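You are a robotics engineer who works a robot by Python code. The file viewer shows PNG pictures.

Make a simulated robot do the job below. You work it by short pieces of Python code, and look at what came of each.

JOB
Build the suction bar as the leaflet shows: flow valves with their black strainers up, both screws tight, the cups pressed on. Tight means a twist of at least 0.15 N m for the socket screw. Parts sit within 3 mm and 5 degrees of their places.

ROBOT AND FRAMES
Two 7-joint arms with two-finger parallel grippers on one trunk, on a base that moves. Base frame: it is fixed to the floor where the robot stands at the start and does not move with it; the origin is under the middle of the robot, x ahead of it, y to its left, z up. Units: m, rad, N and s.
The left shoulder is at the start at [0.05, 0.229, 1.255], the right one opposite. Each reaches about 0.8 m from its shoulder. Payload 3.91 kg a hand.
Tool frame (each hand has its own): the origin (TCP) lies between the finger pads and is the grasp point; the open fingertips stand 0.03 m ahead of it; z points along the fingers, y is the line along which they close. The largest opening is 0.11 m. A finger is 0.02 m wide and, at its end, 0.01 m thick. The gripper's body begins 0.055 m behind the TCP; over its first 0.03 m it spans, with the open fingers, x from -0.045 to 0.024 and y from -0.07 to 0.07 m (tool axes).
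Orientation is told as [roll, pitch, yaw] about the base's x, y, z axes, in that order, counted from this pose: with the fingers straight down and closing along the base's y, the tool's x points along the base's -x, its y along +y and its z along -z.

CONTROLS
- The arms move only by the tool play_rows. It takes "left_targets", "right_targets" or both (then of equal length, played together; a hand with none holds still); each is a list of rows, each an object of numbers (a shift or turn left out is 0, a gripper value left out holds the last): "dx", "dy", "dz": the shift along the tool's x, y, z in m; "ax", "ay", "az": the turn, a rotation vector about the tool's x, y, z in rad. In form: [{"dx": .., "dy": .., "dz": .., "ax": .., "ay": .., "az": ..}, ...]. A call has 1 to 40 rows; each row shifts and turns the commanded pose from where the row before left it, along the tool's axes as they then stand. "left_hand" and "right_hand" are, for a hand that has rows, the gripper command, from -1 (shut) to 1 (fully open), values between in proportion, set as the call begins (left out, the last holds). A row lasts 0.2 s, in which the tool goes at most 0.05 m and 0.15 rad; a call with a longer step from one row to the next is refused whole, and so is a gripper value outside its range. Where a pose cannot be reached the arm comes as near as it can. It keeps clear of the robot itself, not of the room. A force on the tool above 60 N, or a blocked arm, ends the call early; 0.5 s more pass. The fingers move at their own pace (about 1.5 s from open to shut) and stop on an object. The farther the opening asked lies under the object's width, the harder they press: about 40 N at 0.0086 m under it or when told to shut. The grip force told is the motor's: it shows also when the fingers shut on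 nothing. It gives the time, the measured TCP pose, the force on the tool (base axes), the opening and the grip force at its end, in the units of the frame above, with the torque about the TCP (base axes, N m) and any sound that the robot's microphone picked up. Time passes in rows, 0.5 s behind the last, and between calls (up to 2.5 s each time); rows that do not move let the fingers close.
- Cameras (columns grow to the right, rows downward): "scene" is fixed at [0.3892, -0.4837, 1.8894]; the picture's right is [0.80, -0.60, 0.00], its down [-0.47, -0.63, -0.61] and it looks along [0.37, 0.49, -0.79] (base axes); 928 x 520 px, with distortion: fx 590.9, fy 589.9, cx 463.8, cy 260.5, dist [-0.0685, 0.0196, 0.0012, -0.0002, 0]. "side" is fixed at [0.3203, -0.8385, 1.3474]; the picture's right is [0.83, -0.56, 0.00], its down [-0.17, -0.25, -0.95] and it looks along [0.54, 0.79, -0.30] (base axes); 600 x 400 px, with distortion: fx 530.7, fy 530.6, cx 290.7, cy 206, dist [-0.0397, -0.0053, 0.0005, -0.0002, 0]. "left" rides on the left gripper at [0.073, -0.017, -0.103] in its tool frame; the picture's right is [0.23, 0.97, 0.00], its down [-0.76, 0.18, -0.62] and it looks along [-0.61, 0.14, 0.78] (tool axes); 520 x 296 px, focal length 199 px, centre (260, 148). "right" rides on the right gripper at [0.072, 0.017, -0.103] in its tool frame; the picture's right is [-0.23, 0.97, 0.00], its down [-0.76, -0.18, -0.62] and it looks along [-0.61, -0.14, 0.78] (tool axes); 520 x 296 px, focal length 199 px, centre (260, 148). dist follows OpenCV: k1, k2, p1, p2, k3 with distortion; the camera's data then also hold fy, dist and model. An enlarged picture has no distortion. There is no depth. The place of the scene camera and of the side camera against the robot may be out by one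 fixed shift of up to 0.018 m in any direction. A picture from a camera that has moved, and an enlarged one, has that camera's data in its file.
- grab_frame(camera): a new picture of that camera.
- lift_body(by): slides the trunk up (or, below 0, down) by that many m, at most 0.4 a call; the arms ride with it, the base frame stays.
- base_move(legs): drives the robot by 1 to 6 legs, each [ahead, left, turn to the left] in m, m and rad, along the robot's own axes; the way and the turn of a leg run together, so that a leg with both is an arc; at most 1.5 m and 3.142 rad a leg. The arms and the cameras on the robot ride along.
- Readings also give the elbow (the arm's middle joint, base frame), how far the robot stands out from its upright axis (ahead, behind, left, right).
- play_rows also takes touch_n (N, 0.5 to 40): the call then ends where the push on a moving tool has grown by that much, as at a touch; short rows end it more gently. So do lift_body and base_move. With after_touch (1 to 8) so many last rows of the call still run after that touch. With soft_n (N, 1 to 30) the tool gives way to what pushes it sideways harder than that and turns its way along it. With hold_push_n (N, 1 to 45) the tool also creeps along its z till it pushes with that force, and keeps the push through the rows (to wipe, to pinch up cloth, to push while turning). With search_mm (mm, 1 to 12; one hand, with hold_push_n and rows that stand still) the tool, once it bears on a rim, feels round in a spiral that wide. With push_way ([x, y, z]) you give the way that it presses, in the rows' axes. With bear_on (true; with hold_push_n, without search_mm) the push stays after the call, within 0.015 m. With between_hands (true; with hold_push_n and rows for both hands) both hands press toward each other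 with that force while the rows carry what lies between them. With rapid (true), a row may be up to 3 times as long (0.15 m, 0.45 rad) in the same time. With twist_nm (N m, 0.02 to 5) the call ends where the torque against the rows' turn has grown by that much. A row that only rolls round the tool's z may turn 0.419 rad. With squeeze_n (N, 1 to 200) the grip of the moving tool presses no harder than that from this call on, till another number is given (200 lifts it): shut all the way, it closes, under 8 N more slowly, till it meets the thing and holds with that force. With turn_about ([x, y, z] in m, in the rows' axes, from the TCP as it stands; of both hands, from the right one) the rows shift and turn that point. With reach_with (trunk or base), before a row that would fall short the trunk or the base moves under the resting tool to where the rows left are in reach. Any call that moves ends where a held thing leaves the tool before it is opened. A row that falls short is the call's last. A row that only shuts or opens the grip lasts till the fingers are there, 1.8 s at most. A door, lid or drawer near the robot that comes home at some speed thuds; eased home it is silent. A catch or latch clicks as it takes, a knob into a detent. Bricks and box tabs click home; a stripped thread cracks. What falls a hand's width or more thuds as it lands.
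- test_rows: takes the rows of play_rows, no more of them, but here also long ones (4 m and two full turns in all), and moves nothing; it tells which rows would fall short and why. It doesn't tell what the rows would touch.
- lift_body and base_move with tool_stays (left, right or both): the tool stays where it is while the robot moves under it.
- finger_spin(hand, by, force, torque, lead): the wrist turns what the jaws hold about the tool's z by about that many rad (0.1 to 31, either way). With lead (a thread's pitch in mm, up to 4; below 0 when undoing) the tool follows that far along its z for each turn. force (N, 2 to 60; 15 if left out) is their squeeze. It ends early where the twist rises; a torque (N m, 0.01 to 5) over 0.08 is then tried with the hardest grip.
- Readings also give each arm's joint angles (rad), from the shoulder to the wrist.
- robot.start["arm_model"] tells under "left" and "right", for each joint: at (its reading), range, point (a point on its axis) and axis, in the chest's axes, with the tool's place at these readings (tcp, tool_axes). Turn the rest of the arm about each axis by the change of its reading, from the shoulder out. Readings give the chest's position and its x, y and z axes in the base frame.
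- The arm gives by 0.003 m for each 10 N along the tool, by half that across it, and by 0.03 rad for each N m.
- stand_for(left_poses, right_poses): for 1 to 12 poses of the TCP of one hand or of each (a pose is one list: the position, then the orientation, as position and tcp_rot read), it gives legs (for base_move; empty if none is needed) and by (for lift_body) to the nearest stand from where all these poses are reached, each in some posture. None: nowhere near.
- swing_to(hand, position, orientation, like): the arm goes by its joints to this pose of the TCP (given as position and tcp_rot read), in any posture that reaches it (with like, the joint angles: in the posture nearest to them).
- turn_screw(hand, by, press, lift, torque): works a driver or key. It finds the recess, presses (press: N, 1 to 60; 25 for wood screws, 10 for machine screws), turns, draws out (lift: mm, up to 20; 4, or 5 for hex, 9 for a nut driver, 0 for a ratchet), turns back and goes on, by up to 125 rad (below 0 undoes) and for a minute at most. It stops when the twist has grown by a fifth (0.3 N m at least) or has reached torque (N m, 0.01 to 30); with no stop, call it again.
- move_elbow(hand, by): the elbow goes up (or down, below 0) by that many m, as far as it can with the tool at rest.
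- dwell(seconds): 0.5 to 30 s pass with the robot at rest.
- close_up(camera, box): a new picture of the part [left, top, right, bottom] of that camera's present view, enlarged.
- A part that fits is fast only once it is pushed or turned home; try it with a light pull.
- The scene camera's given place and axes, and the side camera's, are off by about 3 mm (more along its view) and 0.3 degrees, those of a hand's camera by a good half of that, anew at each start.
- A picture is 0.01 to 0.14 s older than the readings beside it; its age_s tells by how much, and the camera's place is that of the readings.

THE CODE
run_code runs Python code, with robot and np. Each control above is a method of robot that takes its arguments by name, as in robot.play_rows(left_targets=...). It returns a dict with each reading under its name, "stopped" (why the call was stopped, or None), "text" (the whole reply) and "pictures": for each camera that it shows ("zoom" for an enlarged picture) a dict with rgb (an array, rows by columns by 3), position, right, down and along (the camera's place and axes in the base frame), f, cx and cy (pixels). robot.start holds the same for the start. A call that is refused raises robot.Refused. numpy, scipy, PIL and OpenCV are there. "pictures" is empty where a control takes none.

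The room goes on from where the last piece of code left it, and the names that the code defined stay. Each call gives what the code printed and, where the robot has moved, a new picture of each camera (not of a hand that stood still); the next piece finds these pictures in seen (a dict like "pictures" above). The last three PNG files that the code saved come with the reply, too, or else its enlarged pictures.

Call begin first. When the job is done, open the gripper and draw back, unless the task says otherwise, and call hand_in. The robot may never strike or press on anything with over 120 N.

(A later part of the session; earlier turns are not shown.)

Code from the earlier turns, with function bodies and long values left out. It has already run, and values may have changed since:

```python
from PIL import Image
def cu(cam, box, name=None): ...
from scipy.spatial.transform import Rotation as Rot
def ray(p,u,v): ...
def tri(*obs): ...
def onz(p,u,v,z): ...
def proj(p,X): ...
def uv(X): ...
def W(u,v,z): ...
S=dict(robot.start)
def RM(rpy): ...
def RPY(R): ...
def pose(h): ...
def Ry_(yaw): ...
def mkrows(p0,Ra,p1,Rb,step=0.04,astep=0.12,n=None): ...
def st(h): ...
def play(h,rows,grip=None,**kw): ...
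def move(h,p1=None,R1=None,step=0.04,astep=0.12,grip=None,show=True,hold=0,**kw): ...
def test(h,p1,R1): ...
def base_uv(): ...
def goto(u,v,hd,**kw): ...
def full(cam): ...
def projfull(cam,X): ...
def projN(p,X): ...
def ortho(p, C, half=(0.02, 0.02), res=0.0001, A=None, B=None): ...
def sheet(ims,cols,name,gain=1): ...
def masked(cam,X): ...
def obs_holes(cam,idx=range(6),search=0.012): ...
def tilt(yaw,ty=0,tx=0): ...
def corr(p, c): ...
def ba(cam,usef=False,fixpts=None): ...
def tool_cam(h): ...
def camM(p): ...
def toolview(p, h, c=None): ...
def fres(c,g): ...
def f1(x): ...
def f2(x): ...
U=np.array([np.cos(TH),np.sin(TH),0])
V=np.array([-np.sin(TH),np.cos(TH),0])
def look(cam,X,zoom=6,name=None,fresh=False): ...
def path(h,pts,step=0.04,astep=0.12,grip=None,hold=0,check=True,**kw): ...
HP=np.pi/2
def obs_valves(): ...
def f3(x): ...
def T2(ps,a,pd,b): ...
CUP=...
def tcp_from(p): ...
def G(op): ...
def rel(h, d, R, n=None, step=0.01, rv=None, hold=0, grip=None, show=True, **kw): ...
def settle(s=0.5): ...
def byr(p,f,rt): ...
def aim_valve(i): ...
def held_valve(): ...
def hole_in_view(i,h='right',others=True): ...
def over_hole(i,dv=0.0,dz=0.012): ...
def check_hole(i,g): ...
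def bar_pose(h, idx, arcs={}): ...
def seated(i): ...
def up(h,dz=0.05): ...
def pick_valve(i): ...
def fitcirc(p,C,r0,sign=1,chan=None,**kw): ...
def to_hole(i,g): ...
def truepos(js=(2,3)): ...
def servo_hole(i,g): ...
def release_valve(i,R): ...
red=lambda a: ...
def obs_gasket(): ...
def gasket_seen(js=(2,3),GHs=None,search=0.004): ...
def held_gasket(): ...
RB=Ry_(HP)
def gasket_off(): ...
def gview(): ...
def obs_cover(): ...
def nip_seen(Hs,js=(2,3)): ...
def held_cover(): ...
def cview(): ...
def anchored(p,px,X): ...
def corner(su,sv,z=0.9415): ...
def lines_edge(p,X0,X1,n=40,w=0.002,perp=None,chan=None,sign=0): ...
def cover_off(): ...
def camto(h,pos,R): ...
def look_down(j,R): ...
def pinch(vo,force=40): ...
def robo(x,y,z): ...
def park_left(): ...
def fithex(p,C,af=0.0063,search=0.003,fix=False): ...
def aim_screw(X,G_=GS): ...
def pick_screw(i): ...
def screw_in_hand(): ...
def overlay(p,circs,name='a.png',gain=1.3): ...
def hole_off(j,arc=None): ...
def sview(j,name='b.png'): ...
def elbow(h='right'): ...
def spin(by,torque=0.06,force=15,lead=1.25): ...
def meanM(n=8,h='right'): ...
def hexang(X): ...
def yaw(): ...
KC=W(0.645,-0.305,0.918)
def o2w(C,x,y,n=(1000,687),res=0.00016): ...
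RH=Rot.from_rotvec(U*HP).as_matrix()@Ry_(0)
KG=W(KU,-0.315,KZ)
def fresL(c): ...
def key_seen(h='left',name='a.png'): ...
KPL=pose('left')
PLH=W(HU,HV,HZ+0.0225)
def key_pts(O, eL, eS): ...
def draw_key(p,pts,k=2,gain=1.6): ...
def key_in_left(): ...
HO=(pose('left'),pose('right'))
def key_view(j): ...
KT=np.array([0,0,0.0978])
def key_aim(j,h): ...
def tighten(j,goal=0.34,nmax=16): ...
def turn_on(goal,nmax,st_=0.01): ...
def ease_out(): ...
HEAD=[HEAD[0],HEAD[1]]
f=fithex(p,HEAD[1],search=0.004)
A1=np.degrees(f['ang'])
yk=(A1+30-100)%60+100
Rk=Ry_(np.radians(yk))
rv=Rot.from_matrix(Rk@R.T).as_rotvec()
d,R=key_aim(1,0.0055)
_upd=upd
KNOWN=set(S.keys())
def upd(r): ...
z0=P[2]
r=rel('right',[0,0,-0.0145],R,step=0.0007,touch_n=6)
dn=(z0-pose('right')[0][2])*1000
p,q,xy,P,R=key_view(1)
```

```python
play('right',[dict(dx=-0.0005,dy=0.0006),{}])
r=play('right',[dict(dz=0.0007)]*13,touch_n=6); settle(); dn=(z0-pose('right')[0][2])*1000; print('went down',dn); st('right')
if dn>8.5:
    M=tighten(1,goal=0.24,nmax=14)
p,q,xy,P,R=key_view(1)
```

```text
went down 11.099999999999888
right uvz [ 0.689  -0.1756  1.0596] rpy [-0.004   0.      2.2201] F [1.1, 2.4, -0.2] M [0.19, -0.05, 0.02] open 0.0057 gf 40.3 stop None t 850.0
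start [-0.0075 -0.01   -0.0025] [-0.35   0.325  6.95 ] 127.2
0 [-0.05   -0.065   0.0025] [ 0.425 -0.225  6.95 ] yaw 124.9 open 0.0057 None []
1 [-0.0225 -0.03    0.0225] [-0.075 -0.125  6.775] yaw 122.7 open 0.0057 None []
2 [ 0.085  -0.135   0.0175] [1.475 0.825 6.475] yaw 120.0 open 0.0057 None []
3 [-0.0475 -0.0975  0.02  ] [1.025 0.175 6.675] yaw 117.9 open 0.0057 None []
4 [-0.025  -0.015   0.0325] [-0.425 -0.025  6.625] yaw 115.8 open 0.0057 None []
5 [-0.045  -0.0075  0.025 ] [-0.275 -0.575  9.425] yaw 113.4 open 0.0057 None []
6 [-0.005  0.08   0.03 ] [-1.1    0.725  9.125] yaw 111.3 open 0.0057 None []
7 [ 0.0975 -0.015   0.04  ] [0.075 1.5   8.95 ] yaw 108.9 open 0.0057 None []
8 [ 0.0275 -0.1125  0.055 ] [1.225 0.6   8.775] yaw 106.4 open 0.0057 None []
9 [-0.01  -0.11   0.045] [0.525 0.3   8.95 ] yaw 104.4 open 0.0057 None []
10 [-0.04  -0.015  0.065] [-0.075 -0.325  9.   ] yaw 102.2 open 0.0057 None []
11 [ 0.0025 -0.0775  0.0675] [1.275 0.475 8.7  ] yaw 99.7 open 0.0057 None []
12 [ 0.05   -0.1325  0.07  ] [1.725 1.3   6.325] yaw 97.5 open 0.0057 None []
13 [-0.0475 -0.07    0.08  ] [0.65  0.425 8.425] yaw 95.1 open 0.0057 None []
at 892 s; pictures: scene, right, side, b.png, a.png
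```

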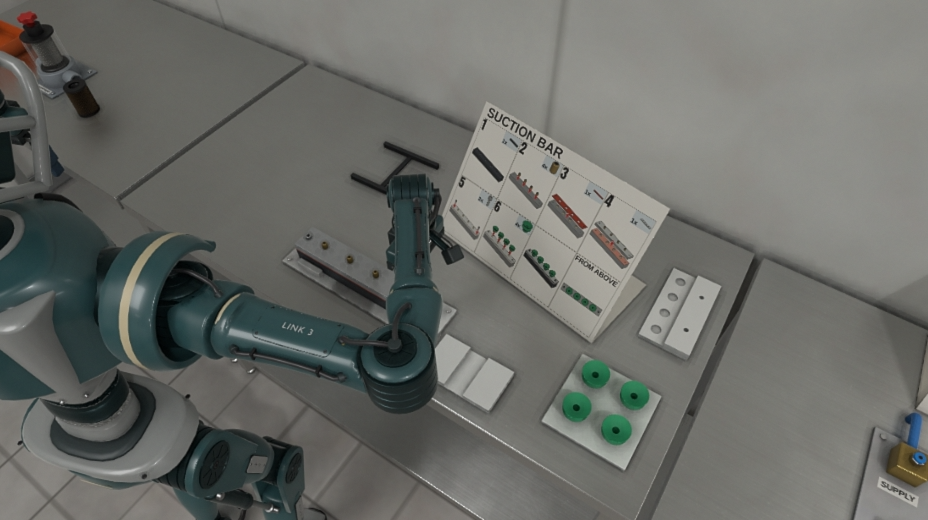

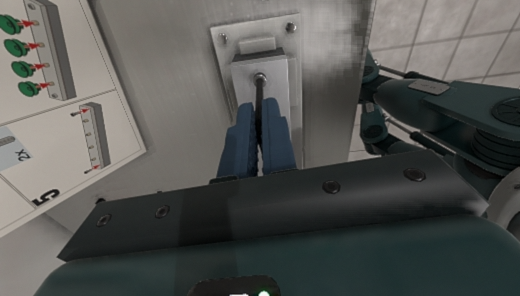

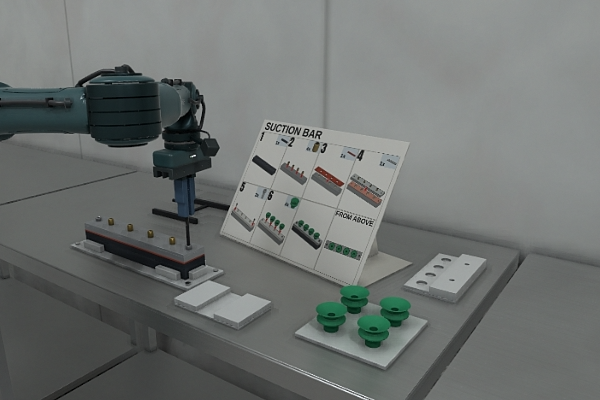

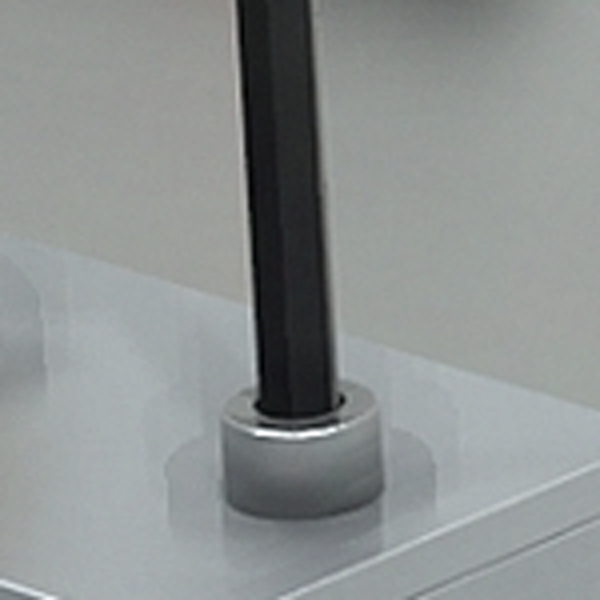

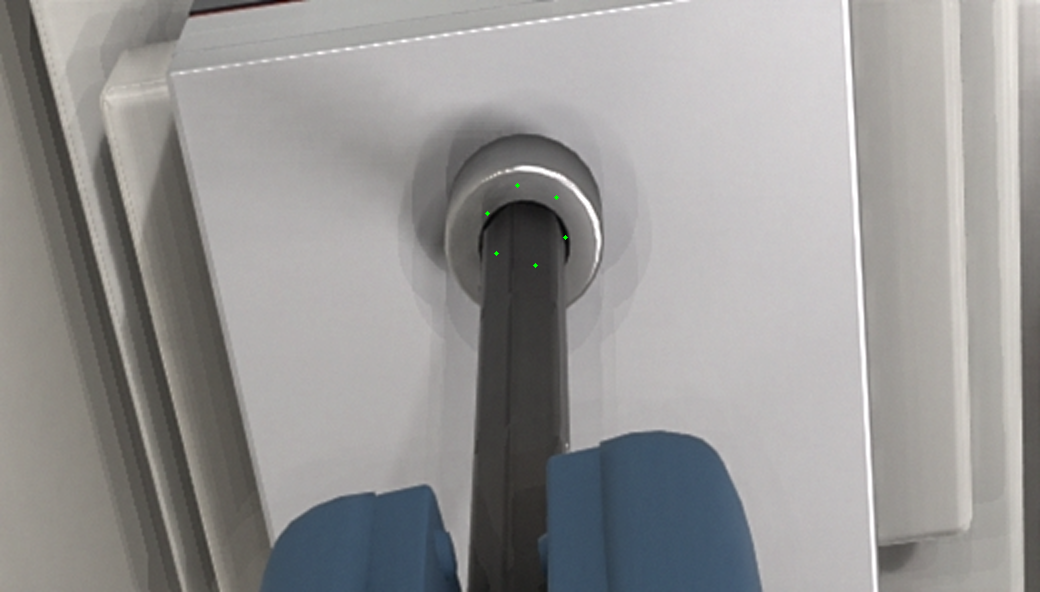

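```python
turn_on(0.22,12,st_=0.06)
turn_on(0.31,12,st_=0.04)
p,q,xy,P,R=key_view(1)
```

```text
0 [ 0.07   -0.0725  0.1   ] [0.55  1.45  8.375] yaw 88.4 open 0.0057 None []
1 [ 0.0025 -0.1025  0.11  ] [1.6   0.375 8.1  ] yaw 81.5 open 0.0057 None []
2 [ 0.035  -0.1475  0.1675] [1.925 1.55  6.825] yaw 74.7 open 0.0057 None []
3 [ 0.0675 -0.0775  0.145 ] [0.2   1.9   6.425] yaw 68.0 open 0.0057 None []
4 [ 0.01  -0.045  0.185] [0.95  1.175 6.525] yaw 61.1 open 0.0057 None []
5 [ 0.0725 -0.0625  0.1975] [1.375 1.1   6.45 ] yaw 54.2 open 0.0057 None []
6 [ 0.0175 -0.155   0.2425] [1.65  0.575 6.175] yaw 47.3 open 0.0057 None []
0 [ 0.035  -0.1325  0.2225] [1.475 1.425 6.6  ] yaw 42.7 open 0.0057 None []
1 [ 0.0175 -0.1975  0.27  ] [1.15  0.8   7.975] yaw 38.4 open 0.0057 None []
2 [-0.03   -0.2125  0.31  ] [ 2.275 -0.025  8.775] yaw 33.8 open 0.0058 None []
3 [-0.02   -0.1125  0.315 ] [0.575 0.9   6.   ] yaw 29.0 open 0.0058 None []
at 923 s; pictures: scene, right, side, b.png, a.png
```

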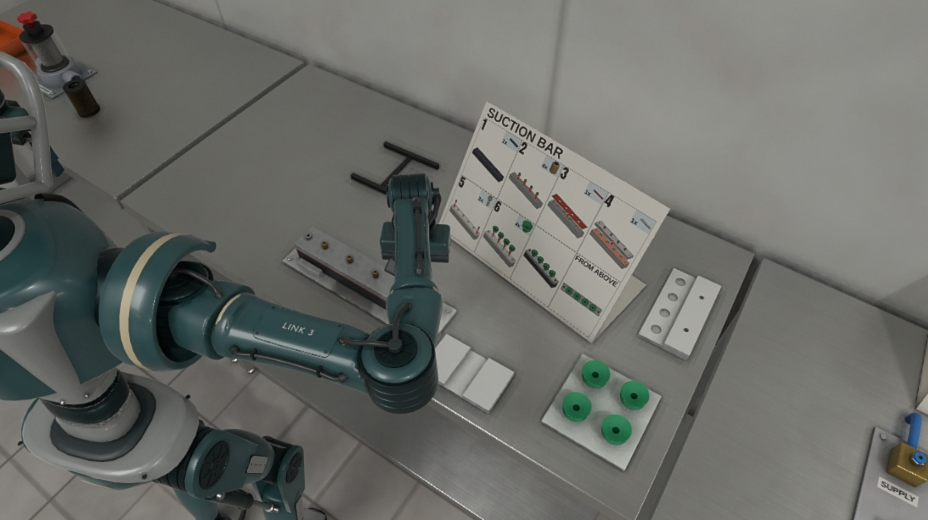

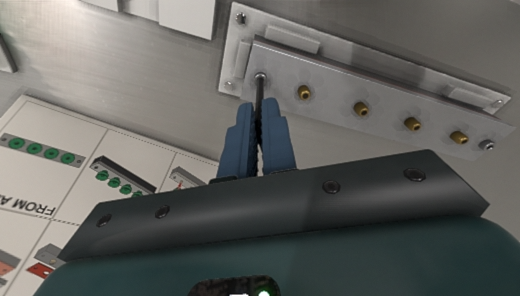

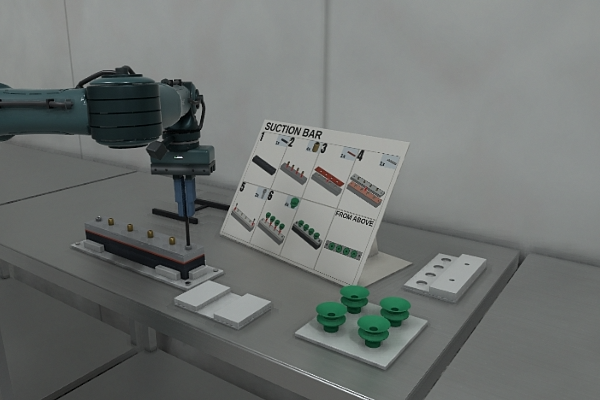

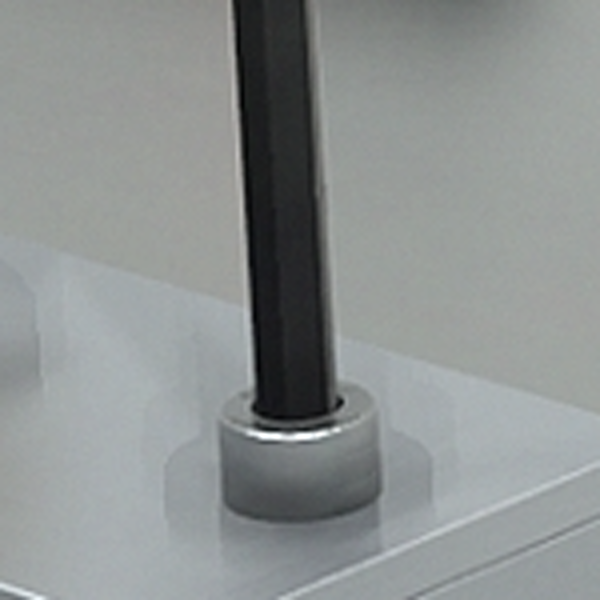

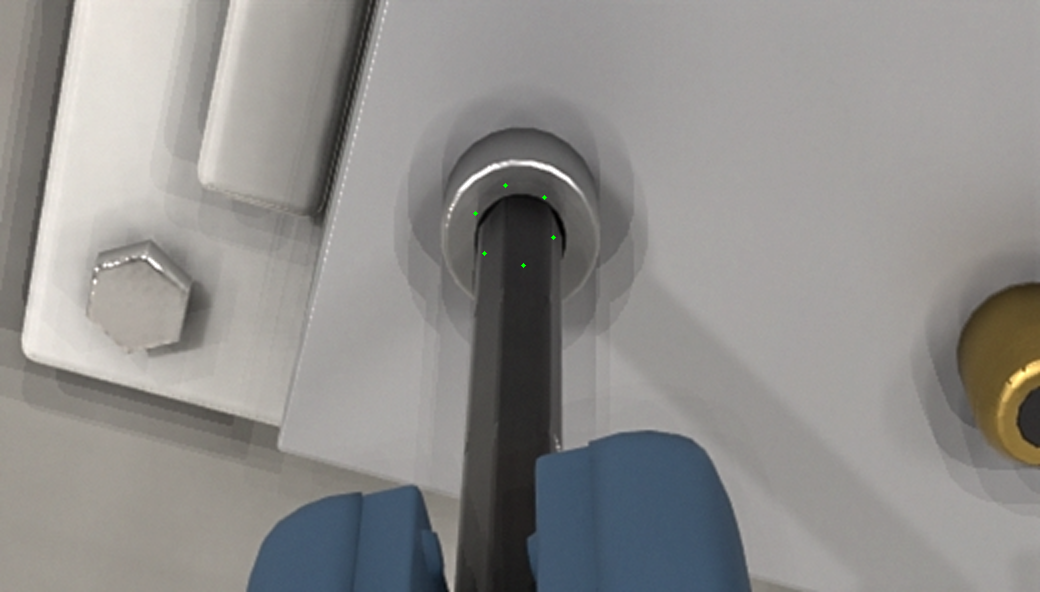

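```python
ease_out()
def key_to(j):
    path('right',[(pose('right')[0]*[1,1,0]+[0,0,HEAD[j][2]+0.0978+0.045],None),(HEAD[j]+[0,0,0.0978+0.045],Ry_(HP))],step=0.03)
    path('right',[(HEAD[j]+0.004*V+[0,0,0.0978+0.025],Ry_(HP))],step=0.008,hold=1)
    settle(); full('right'); p=look('right',HEAD[j],6); f=fithex(p,HEAD[j],search=0.004); A1=np.degrees(f['ang']); yk=(A1+30-80)%60+80; print('socket',A1,'yaw',yk)
    Rk=Ry_(np.radians(yk)); P,R=tcp_from(p); rv=Rot.from_matrix(Rk@R.T).as_rotvec()
    rel('right',(f['C']+[0,0,0.02]-Rk@KT)-P,R,rv=rv,hold=1)
    d,R=key_aim(j,0.004)
    rel('right',d,R,step=0.003,hold=1,touch_n=3)
    return key_view(j)
p,q,xy,P,R=key_to(0)
```

```text
back [ 0.04 -0.14  0.15] [1.1667 1.0667 6.4   ] 29.9
 back [-0.1033 -0.1133  0.1167] [ 0.9667 -1.1667  6.6333] 30.7
 back [ 0.0133 -0.1833  0.0567] [ 1.9333 -0.1     6.4   ] 32.0
 back [-0.11   -0.0867  0.04  ] [ 0.9333 -0.7667  6.9667] 32.8
right uvz [ 0.6879 -0.1748  1.0701] rpy [-0.002   0.004   0.5711] F [-0.9, 0.0, 0.5] M [0.0, 0.02, 0.0] open 0.0057 gf 39.8 stop None t 932.6
right uvz [ 0.6885 -0.1748  1.089 ] rpy [-0.002   0.004   0.5731] F [0.1, 0.1, -0.3] M [0.04, 0.0, 0.04] open 0.0057 gf 40.2 stop None t 933.7
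right uvz [0.691  0.1165 1.1118] rpy [-0.006  -0.006   1.5681] F [-0.3, -0.8, 0.5] M [0.06, 0.01, 0.04] open 0.0057 gf 39.9 stop None t 936.5
   elbow [ 0.6444 -0.1719  1.2407] q [1.492, 0.86, -1.312, 1.986, 1.6, -1.768, -0.089]
right uvz [0.6893 0.1199 1.0891] rpy [0.002  0.001  1.5801] F [0.7, -1.0, -0.4] M [0.01, -0.01, 0.02] open 0.0057 gf 39.9 stop None t 937.5
   elbow [ 0.6443 -0.1727  1.2312] q [1.449, 0.857, -1.335, 1.991, 1.559, -1.735, -0.093]
socket 21.316147074690736 yaw 111.31614707469073
right uvz [0.6915 0.1144 1.0828] rpy [0.002  0.     1.9361] F [0.0, 0.8, 0.0] M [0.01, 0.01, 0.0] open 0.0057 gf 39.6 stop None t 939.3
socket [ 2.233  -1.1181  0.    ] 23.1 1.9 tip to head [ -0.1388   1.0886 -19.3809] yaw off 1.7 [ 0.0038 -0.0006]
right uvz [0.6923 0.1139 1.0684] rpy [0.005  0.     1.9421] F [0.5, -0.2, -1.4] M [0.0, 0.01, 0.02] open 0.0057 gf 39.8 stop None t 941.4
at 942 s; pictures: scene, right, side, b.png, a.png
```

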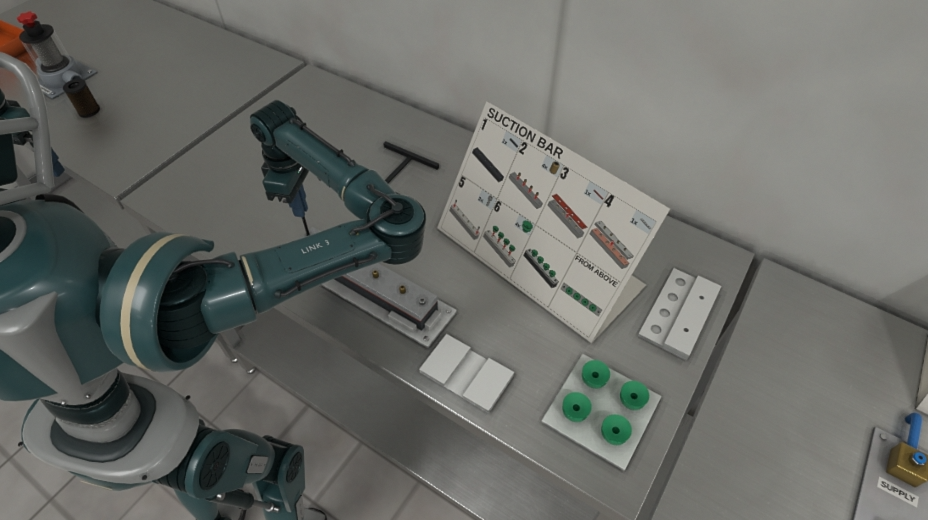

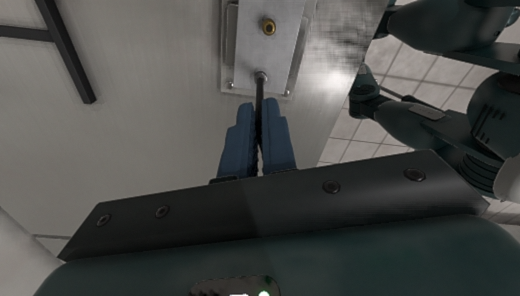

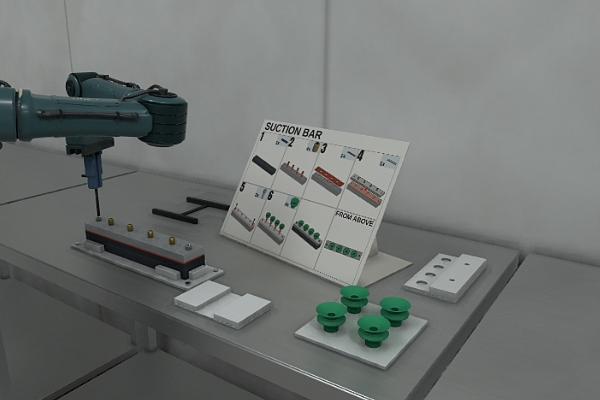

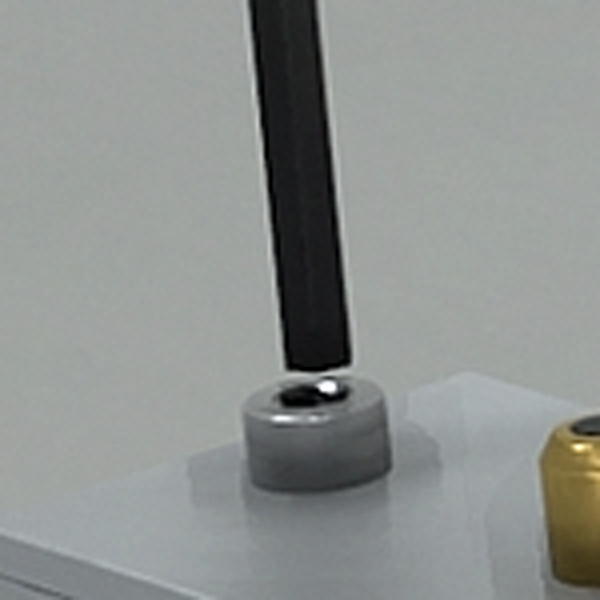

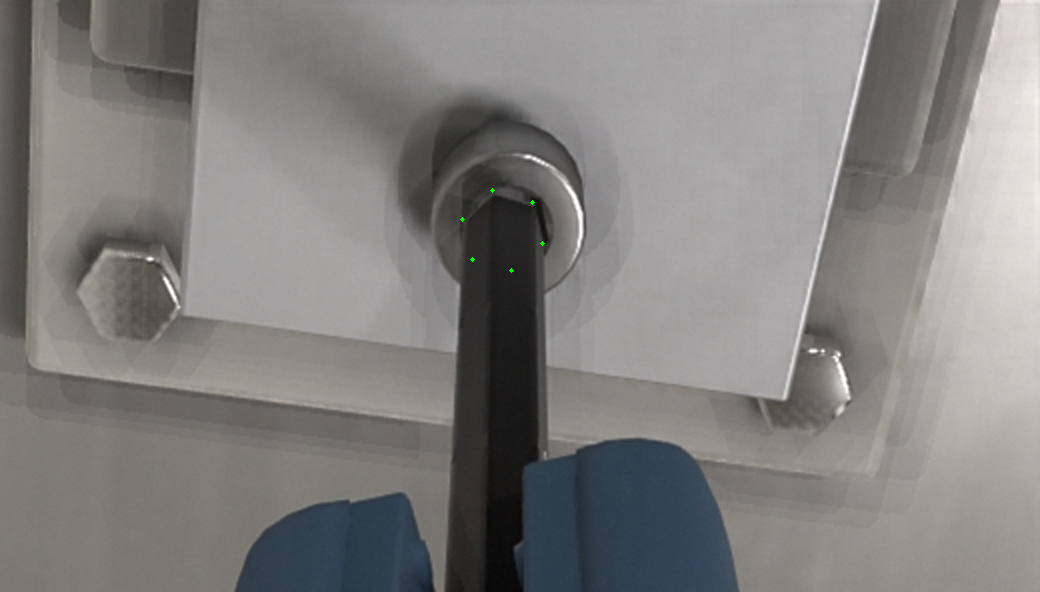

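```python
z0=pose('right')[0][2]
play('right',[dict(dx=-0.0004,dy=0.0004),{}])
r=play('right',[dict(dz=0.0007)]*17,touch_n=6); settle(); dn=(z0-pose('right')[0][2])*1000; print('went down',dn); st('right')
if dn>6:
    M=tighten(0,goal=0.31,nmax=12)
p,q,xy,P,R=key_view(0)
```

```text
went down 9.500000000000064
right uvz [0.6911 0.1148 1.059 ] rpy [0.005  0.001  1.9441] F [-0.2, -0.3, -0.5] M [0.02, -0.01, 0.0] open 0.0057 gf 40.3 stop None t 947.0
start [-0.06   -0.0075  0.    ] [ 0.075 -0.6    4.275] 111.4
0 [-0.0825 -0.0225  0.02  ] [ 0.175 -0.775  6.425] yaw 108.8 open 0.0057 None []
1 [-0.11  -0.035  0.01 ] [ 1.4  -1.1   6.85] yaw 106.6 open 0.0057 None []
2 [ 0.0325 -0.0725  0.1675] [-0.275  0.35   6.525] yaw 104.6 open 0.0057 None []
3 [ 0.09   -0.105   0.2825] [ 0.2 -1.4  8.6] yaw 102.6 open 0.0057 None []
4 [ 0.1425 -0.1075  0.27  ] [ 0.175 -0.975  6.625] yaw 101.5 open 0.0057 None []
5 [ 0.135 -0.075  0.28 ] [-1.025 -0.45   8.85 ] yaw 100.6 open 0.0057 None []
6 [ 0.14   -0.095   0.3275] [-0.125  1.2    8.4  ] yaw 99.1 open 0.0058 None []
at 969 s; pictures: scene, right, side, b.png, a.png
```

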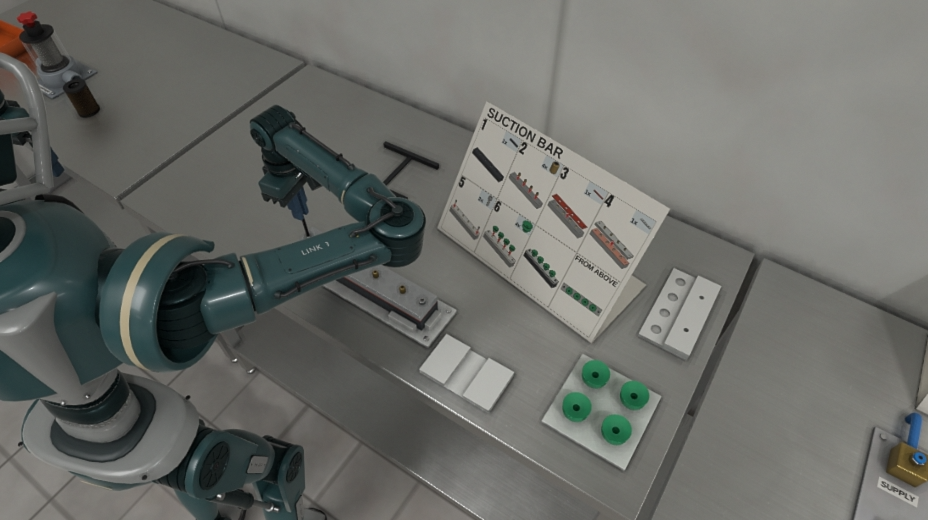

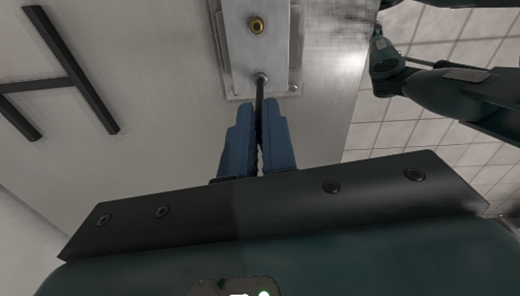

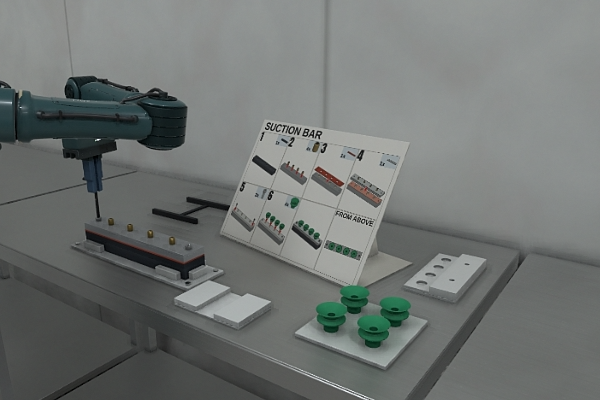

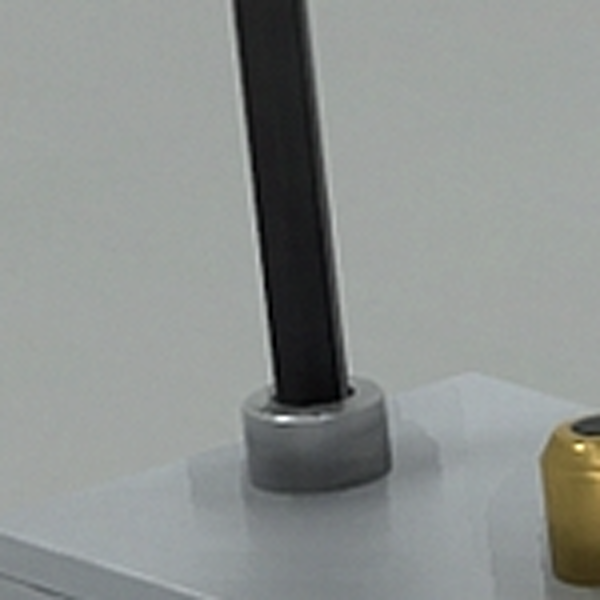

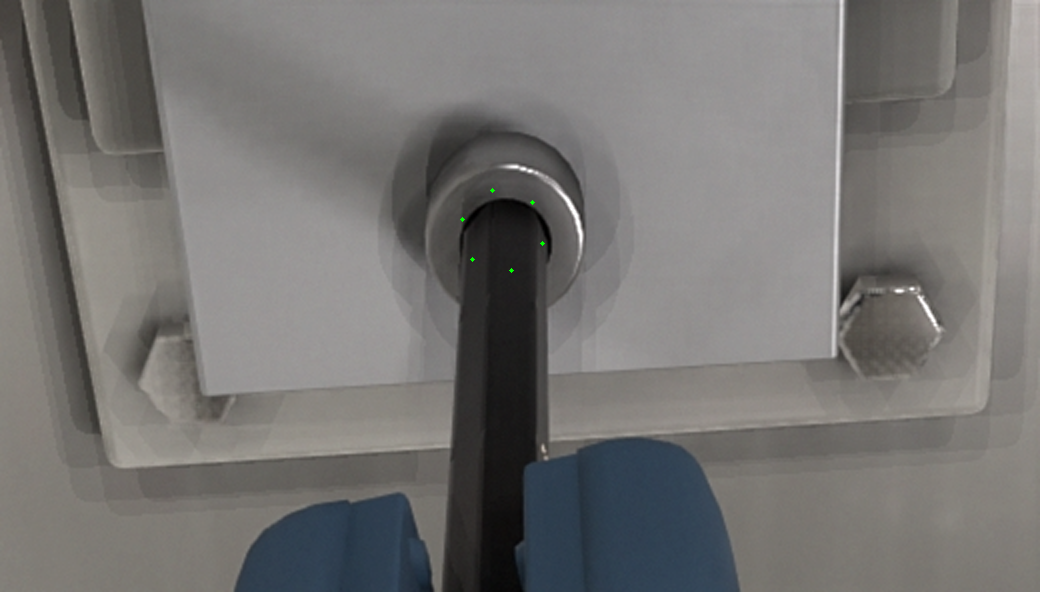

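```python
ease_out()
path('right',[up('right',0.04),(robo(0.385,-0.18,1.17),RM([0,0,S['robot x, y, heading'][2]]))],step=0.03)
if elbow()[2]<1.26: upd(robot.move_elbow(hand='right',by=float(1.28-elbow()[2])))
goto(0.236,-0.148,0.0,turn_first=True); st('right'); st('left')
path('right',[(W(0.62,-0.33,1.17),Ry_(0)),(W(0.63,-0.28,1.14),Rot.from_rotvec(U*0.9).as_matrix()@Ry_(0)),(HO[1][0],RH)],step=0.03,astep=0.1,hold=1)
path('left',[(W(0.57,0.06,1.20),Ry_(1.5)),(W(0.60,-0.02,1.20),Ry_(3.0))],astep=0.14,grip=G(0.03))
path('left',[(HO[0][0]+[0,0,0.06],Ry_(1.5*np.pi))],astep=0.12,step=0.02,hold=1)
```

```text
back [ 0.0833 -0.04    0.1267] [-1.5333 -0.0667  8.9667] 100.2
 back [ 0.14   -0.0567  0.0867] [0.0333 1.9667 6.7667] 100.8
 back [-0.04 -0.03  0.03] [-0.1667 -0.4333  6.9333] 102.1
right uvz [0.6923 0.1158 1.0691] rpy [ 0.003  -0.001   1.7811] F [0.0, 0.5, -0.5] M [0.01, -0.01, -0.03] open 0.0057 gf 39.9 stop None t 977.0
right uvz [0.6901 0.1148 1.0895] rpy [ 0.003  -0.001   1.7811] F [-0.2, 0.2, 0.2] M [0.02, -0.02, 0.02] open 0.0057 gf 40.3 stop None t 978.2
right uvz [0.6592 0.1235 1.1689] rpy [-0.003   0.002   0.3581] F [-0.1, -0.9, -0.8] M [-0.01, -0.01, 0.01] open 0.0057 gf 39.9 stop None t 981.4
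   elbow [ 0.644  -0.1621  1.2803] q [1.639, 0.829, -1.314, 2.037, 1.754, -1.826, 1.241]
base [ 0.2366 -0.1551  0.0111] None [0.432, 0.295, 0.58, 0.511]
right uvz [ 0.6281 -0.3268  1.1689] rpy [-0.001   0.002   0.0111] F [0.8, -0.8, -0.5] M [0.01, 0.02, 0.0] open 0.0057 gf 40.3 stop None t 985.6
left uvz [0.5479 0.1233 1.1886] rpy [0.004  0.007  0.0221] F [-0.4, 0.1, -0.2] M [0.01, 0.03, 0.0] open 0.1098 gf 0.0 stop None t 985.6
right uvz [ 0.631  -0.1547  1.1021] rpy [ 1.569   0.003  -0.0029] F [-0.4, 0.0, 0.1] M [0.02, -0.03, -0.02] open 0.0057 gf 40.3 stop None t 989.4
   elbow [ 0.447  -0.5816  1.0821] q [0.661, 0.77, -0.988, 1.95, 2.384, -0.604, 0.18]
left uvz [ 0.5997 -0.0194  1.198 ] rpy [ 0.006  -0.002   3.0002] F [-0.5, -0.9, -0.1] M [0.0, 0.0, 0.0] open 0.0398 gf 0.1 stop None t 994.3
   elbow [0.5166 0.2661 1.3438] q [1.918, 0.71, -1.511, 2.042, -1.201, 1.696, 1.211]
left uvz [ 0.6308 -0.1012  1.1828] rpy [ 0.003   0.007  -1.5749] F [-0.4, 1.1, -0.4] M [0.03, 0.04, 0.02] open 0.0304 gf 0.0 stop None t 997.9
   elbow [0.5496 0.1881 1.382 ] q [2.044, 0.414, -1.726, 1.82, -1.145, 1.517, 2.916]
at 998 s; pictures: scene, right, left, side
```

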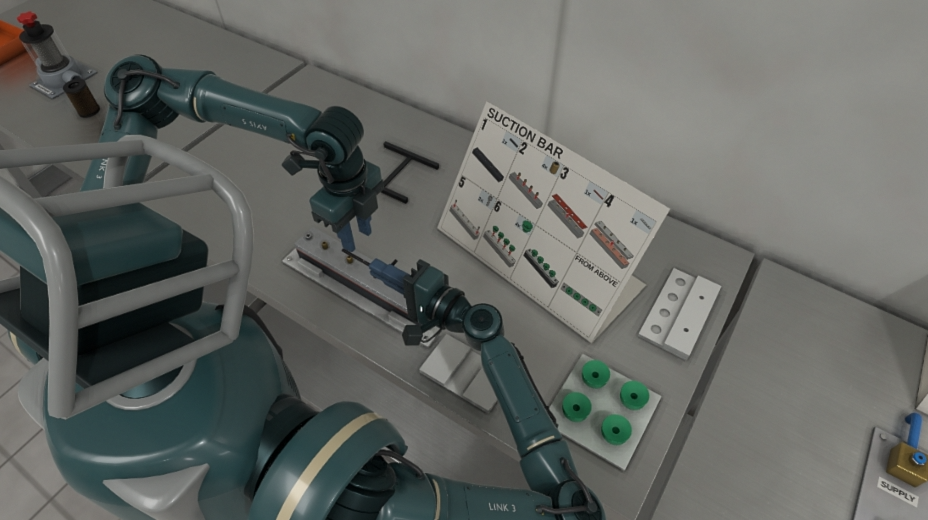

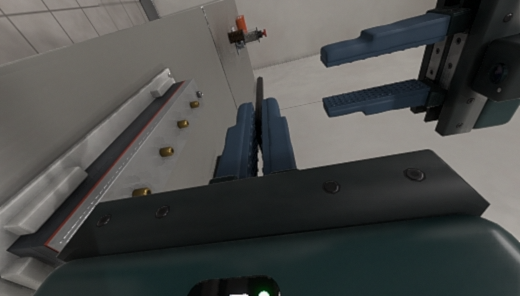

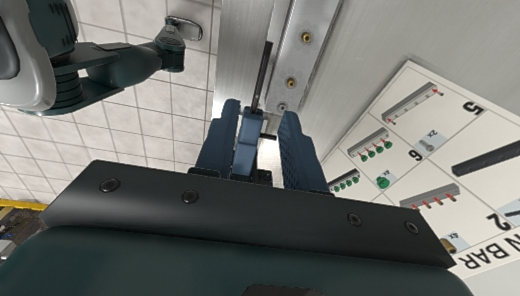

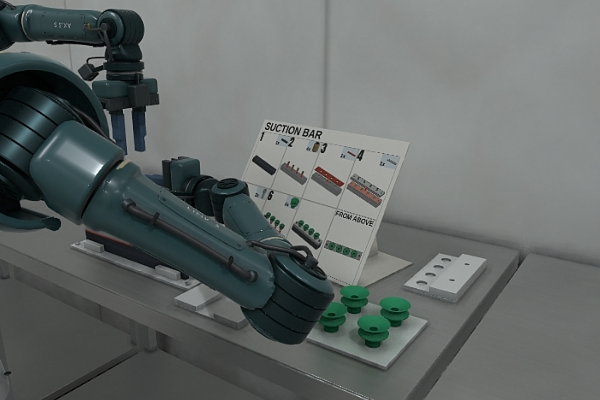

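```python
Pr,Rr=pose('right'); tgt=Pr+Rr@np.array([0,0,0.0545])+[0,0,0.0222]
P,R=pose('left'); rel('left',tgt+[0,0,0.02]-P,R,step=0.01,hold=1)
P,R=pose('left'); r=rel('left',tgt-P,R,step=0.004,hold=1,touch_n=3)
settle(); full('left'); full('right'); st('right')
def model_left(p):
    P,R=tcp_from(p); return key_pts(P+R@np.array([-0.0495,0,0.0225]),R[:,0],R[:,1])
a=look('left',pose('left')[0]+pose('left')[1]@np.array([0.012,0,0.0225]),2.5); Image.fromarray(draw_key(a,model_left(a))).save('a.png')
b=look('right',Pr+Rr@np.array([0,0,0.055]),5); Image.fromarray(draw_key(b,[])).save('b.png')
```

```text
left uvz [ 0.6321 -0.1003  1.1445] rpy [ 0.003   0.005  -1.5759] F [0.6, 0.0, 0.6] M [0.04, 0.05, -0.01] open 0.0304 gf 0.0 stop None t 999.1
left uvz [ 0.6316 -0.1009  1.1231] rpy [ 0.001   0.005  -1.5769] F [-0.3, -0.3, 0.5] M [-0.04, 0.03, -0.02] open 0.0304 gf 0.0 stop None t 1000.7
right uvz [ 0.6312 -0.1546  1.1019] rpy [ 1.567   0.005  -0.0029] F [-0.2, -0.2, -0.6] M [0.0, 0.03, 0.0] open 0.0057 gf 39.7 stop None t 1001.2
at 1001 s; pictures: scene, left, side, a.png, b.png
```

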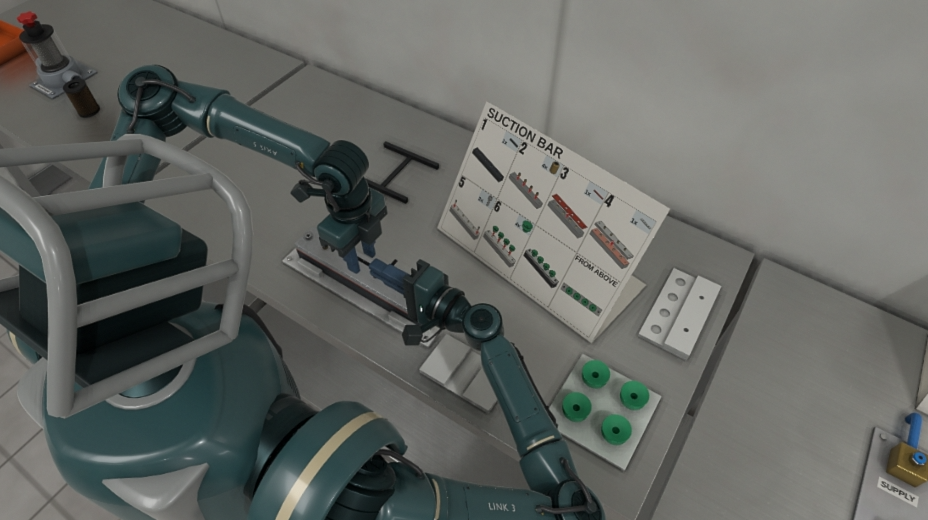

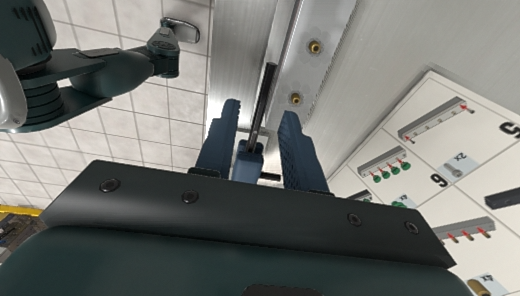

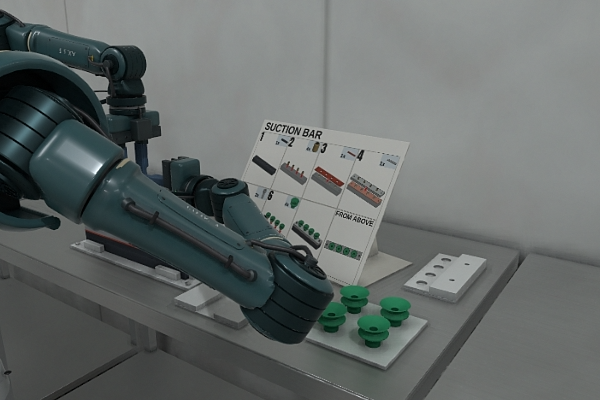

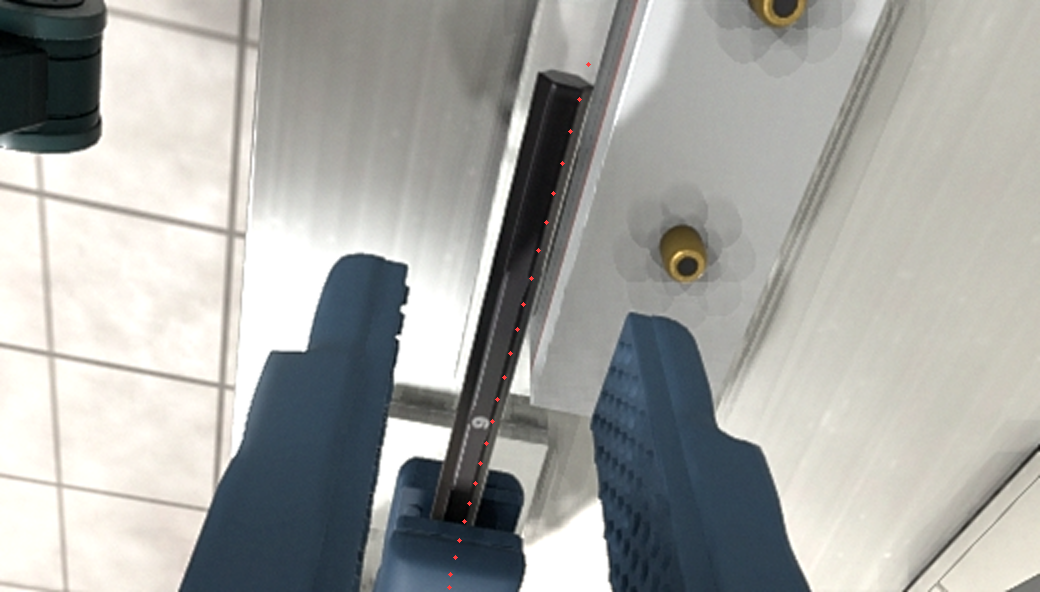

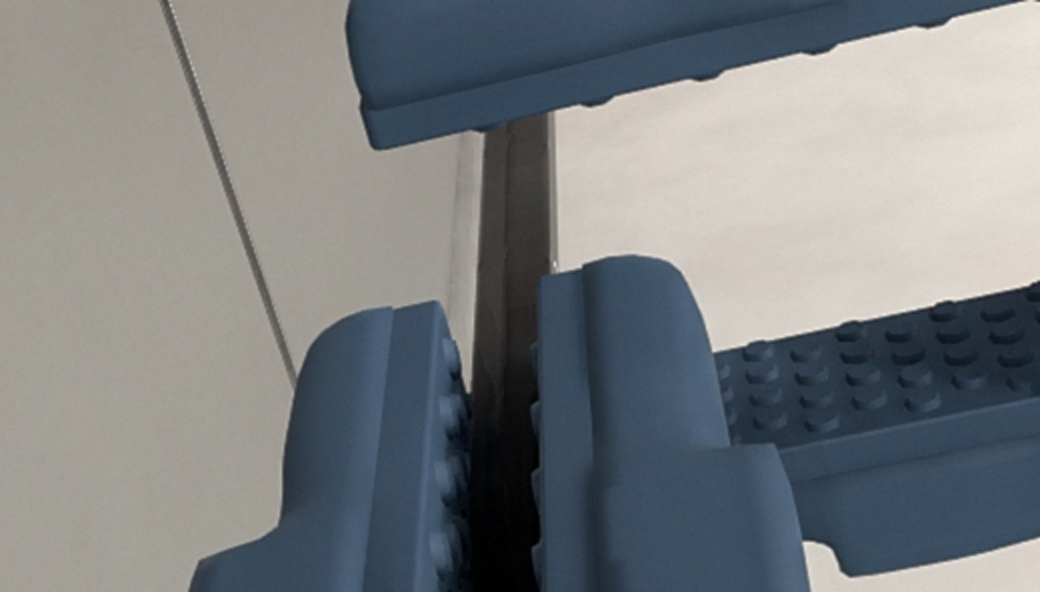

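```python
play('left',[dict(dy=-0.002),{}])
play('left',[{}],grip=-1,squeeze_n=15); settle(1); st('left'); assert 0.004<S['left_opening']<0.008
play('right',[{}],grip=G(0.03)); st('right')
rel('right',-0.06*V,pose('right')[1],step=0.01,hold=0)
settle(); full('right'); b=look('right',key_in_left()[0],4,'a.png')
path('right',[(W(0.63,-0.36,1.13),Rot.from_rotvec(U*0.9).as_matrix()@Ry_(0)),(W(0.62,-0.53,1.17),Ry_(0))],step=0.03,astep=0.1)
path('left',[(PLH,Ry_(np.pi))],astep=0.1)
path('left',[(W(0.645,-0.28,1.08),RB),(KPL[0]+[0,0,0.04],RB)],step=0.025,astep=0.1,hold=1)
settle(); full('left'); q=look('side',KG+[0,0,0.02],6,'b.png',fresh=True)
```

```text
left uvz [ 0.6298 -0.1008  1.1243] rpy [ 0.003   0.005  -1.5759] F [0.9, -0.4, 0.0] M [-0.01, -0.03, 0.06] open 0.0062 gf 18.3 stop None t 1004.9
right uvz [ 0.631  -0.1547  1.1019] rpy [ 1.567   0.002  -0.0019] F [0.4, 0.6, -0.2] M [-0.04, 0.01, -0.03] open 0.0304 gf 0.1 stop None t 1005.7
right uvz [ 0.6288 -0.2141  1.1018] rpy [ 1.567   0.002  -0.0019] F [0.8, -0.6, 0.1] M [0.01, -0.04, -0.02] open 0.0304 gf 0.0 stop None t 1007.3
right uvz [ 0.6218 -0.5304  1.1664] rpy [ 0.002  -0.006   0.0001] F [-0.3, -0.3, -0.2] M [0.01, 0.03, -0.02] open 0.0304 gf 0.2 stop None t 1011.4
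   elbow [ 0.3843 -0.6787  1.2407] q [1.3, 1.332, -0.915, 1.951, 1.66, -1.953, 0.628]
left uvz [ 0.6289 -0.0995  1.1227] rpy [-0.002   0.005  -3.1399] F [0.3, 0.1, 0.3] M [0.02, -0.01, -0.01] open 0.0062 gf 17.9 stop None t 1015.1
   elbow [0.5654 0.1928 1.332 ] q [1.843, 0.438, -1.688, 1.895, -1.344, 1.494, 1.426]
left uvz [ 0.653  -0.3143  0.978 ] rpy [0.006  0.004  1.5761] F [0.1, 0.4, -0.6] M [-0.05, 0.0, -0.01] open 0.0062 gf 18.5 stop None t 1019.7
   elbow [ 0.5798 -0.0283  1.2246] q [1.482, -0.291, -1.773, 1.089, -1.559, 1.374, -0.19]
at 1020 s; pictures: scene, right, left, side, a.png, b.png
```

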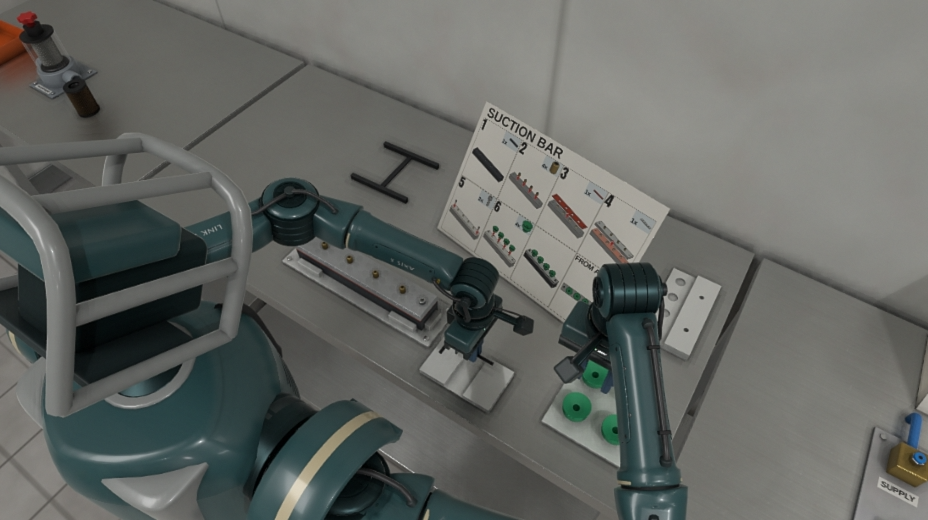

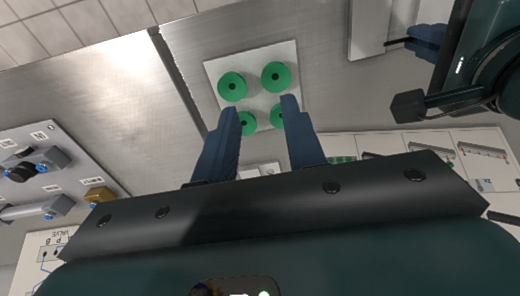

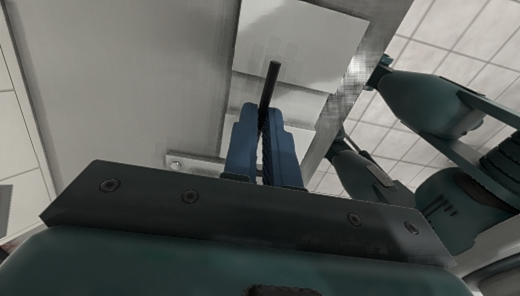

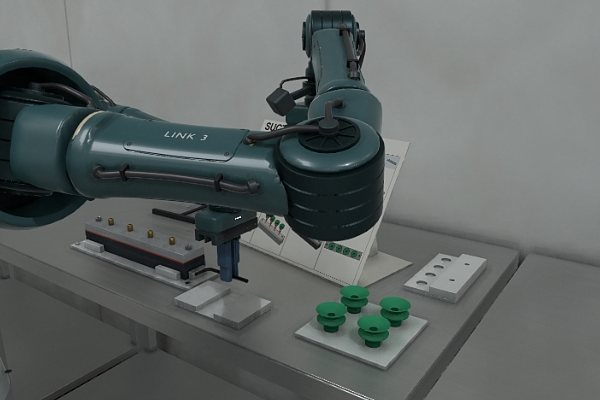

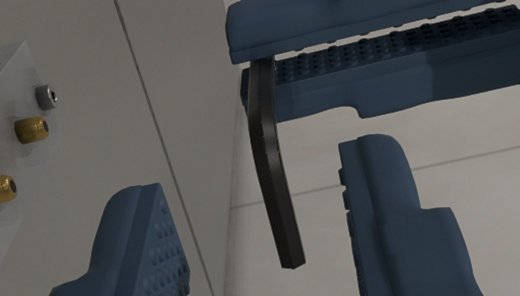

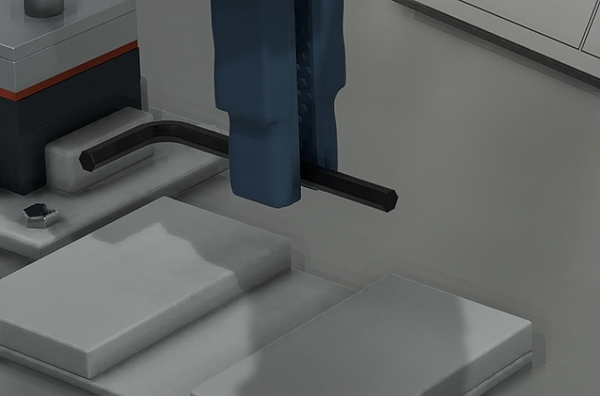

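```python
P,R=pose('left')
r=rel('left',W(0.6508,-0.315,0.950)-P,R,step=0.005,hold=1,touch_n=3)
r=rel('left',[0,0,-0.016],R,step=0.001,touch_n=2.5)
play('left',[{}],grip=G(0.026)); st('left')
rel('left',[0,0,0.06],R,step=0.01)
path('left',[(W(0.62,-0.22,1.12),Ry_(1.0)),(robo(0.30,0.26,1.18),Ry_(0))],step=0.035)
q=look('side',KC,6,'b.png',fresh=True)
path('right',[(W(0.70,-0.55,1.06),Ry_(0))],grip=1,hold=1); settle(); full('right')
a=look('right',W(0.70,-0.55,0.93),3,'a.png'); c=look('side',np.mean(CUP,0),6,'c.png')
```

```text
left uvz [ 0.6501 -0.3156  0.9514] rpy [0.006  0.004  1.5761] F [0.1, 0.2, -0.2] M [-0.01, 0.02, 0.0] open 0.0062 gf 18.4 stop None t 1021.9
left uvz [ 0.6501 -0.3174  0.939 ] rpy [0.006  0.006  1.5761] F [0.1, -0.1, 0.0] M [-0.01, -0.01, -0.04] open 0.0062 gf 18.4 stop stopped in row 15 (left hand): the force on the tool changed by as much as was asked; the commanded pose now lies on the row's line, as far along as the tool got t 1025.4
left uvz [ 0.6501 -0.3174  0.9389] rpy [0.006  0.006  1.5761] F [-0.1, -0.1, 0.1] M [0.0, -0.02, -0.01] open 0.0261 gf 0.0 stop None t 1026.2
left uvz [ 0.6509 -0.3166  0.9983] rpy [0.006  0.006  1.5761] F [-0.1, -0.2, -0.1] M [-0.01, -0.01, 0.0] open 0.0261 gf 0.1 stop None t 1027.8
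left uvz [0.5329 0.1074 1.1822] rpy [ 0.001  -0.002  -0.0059] F [-0.2, -0.4, 0.2] M [0.03, -0.01, 0.02] open 0.0261 gf 0.0 stop None t 1031.3
   elbow [0.4036 0.3617 1.2845] q [1.723, 1.23, -1.262, 2.349, -1.211, 1.848, -1.979]
right uvz [ 0.7017 -0.5502  1.0574] rpy [0.001  0.003  0.0001] F [-0.3, 0.8, 0.1] M [-0.03, -0.01, -0.03] open 0.1099 gf 0.0 stop None t 1032.6
   elbow [ 0.4236 -0.6562  1.2078] q [1.129, 1.166, -1.03, 1.646, 1.414, -1.716, 0.435]
at 1033 s; pictures: scene, right, left, side, b.png, a.png, c.png
```

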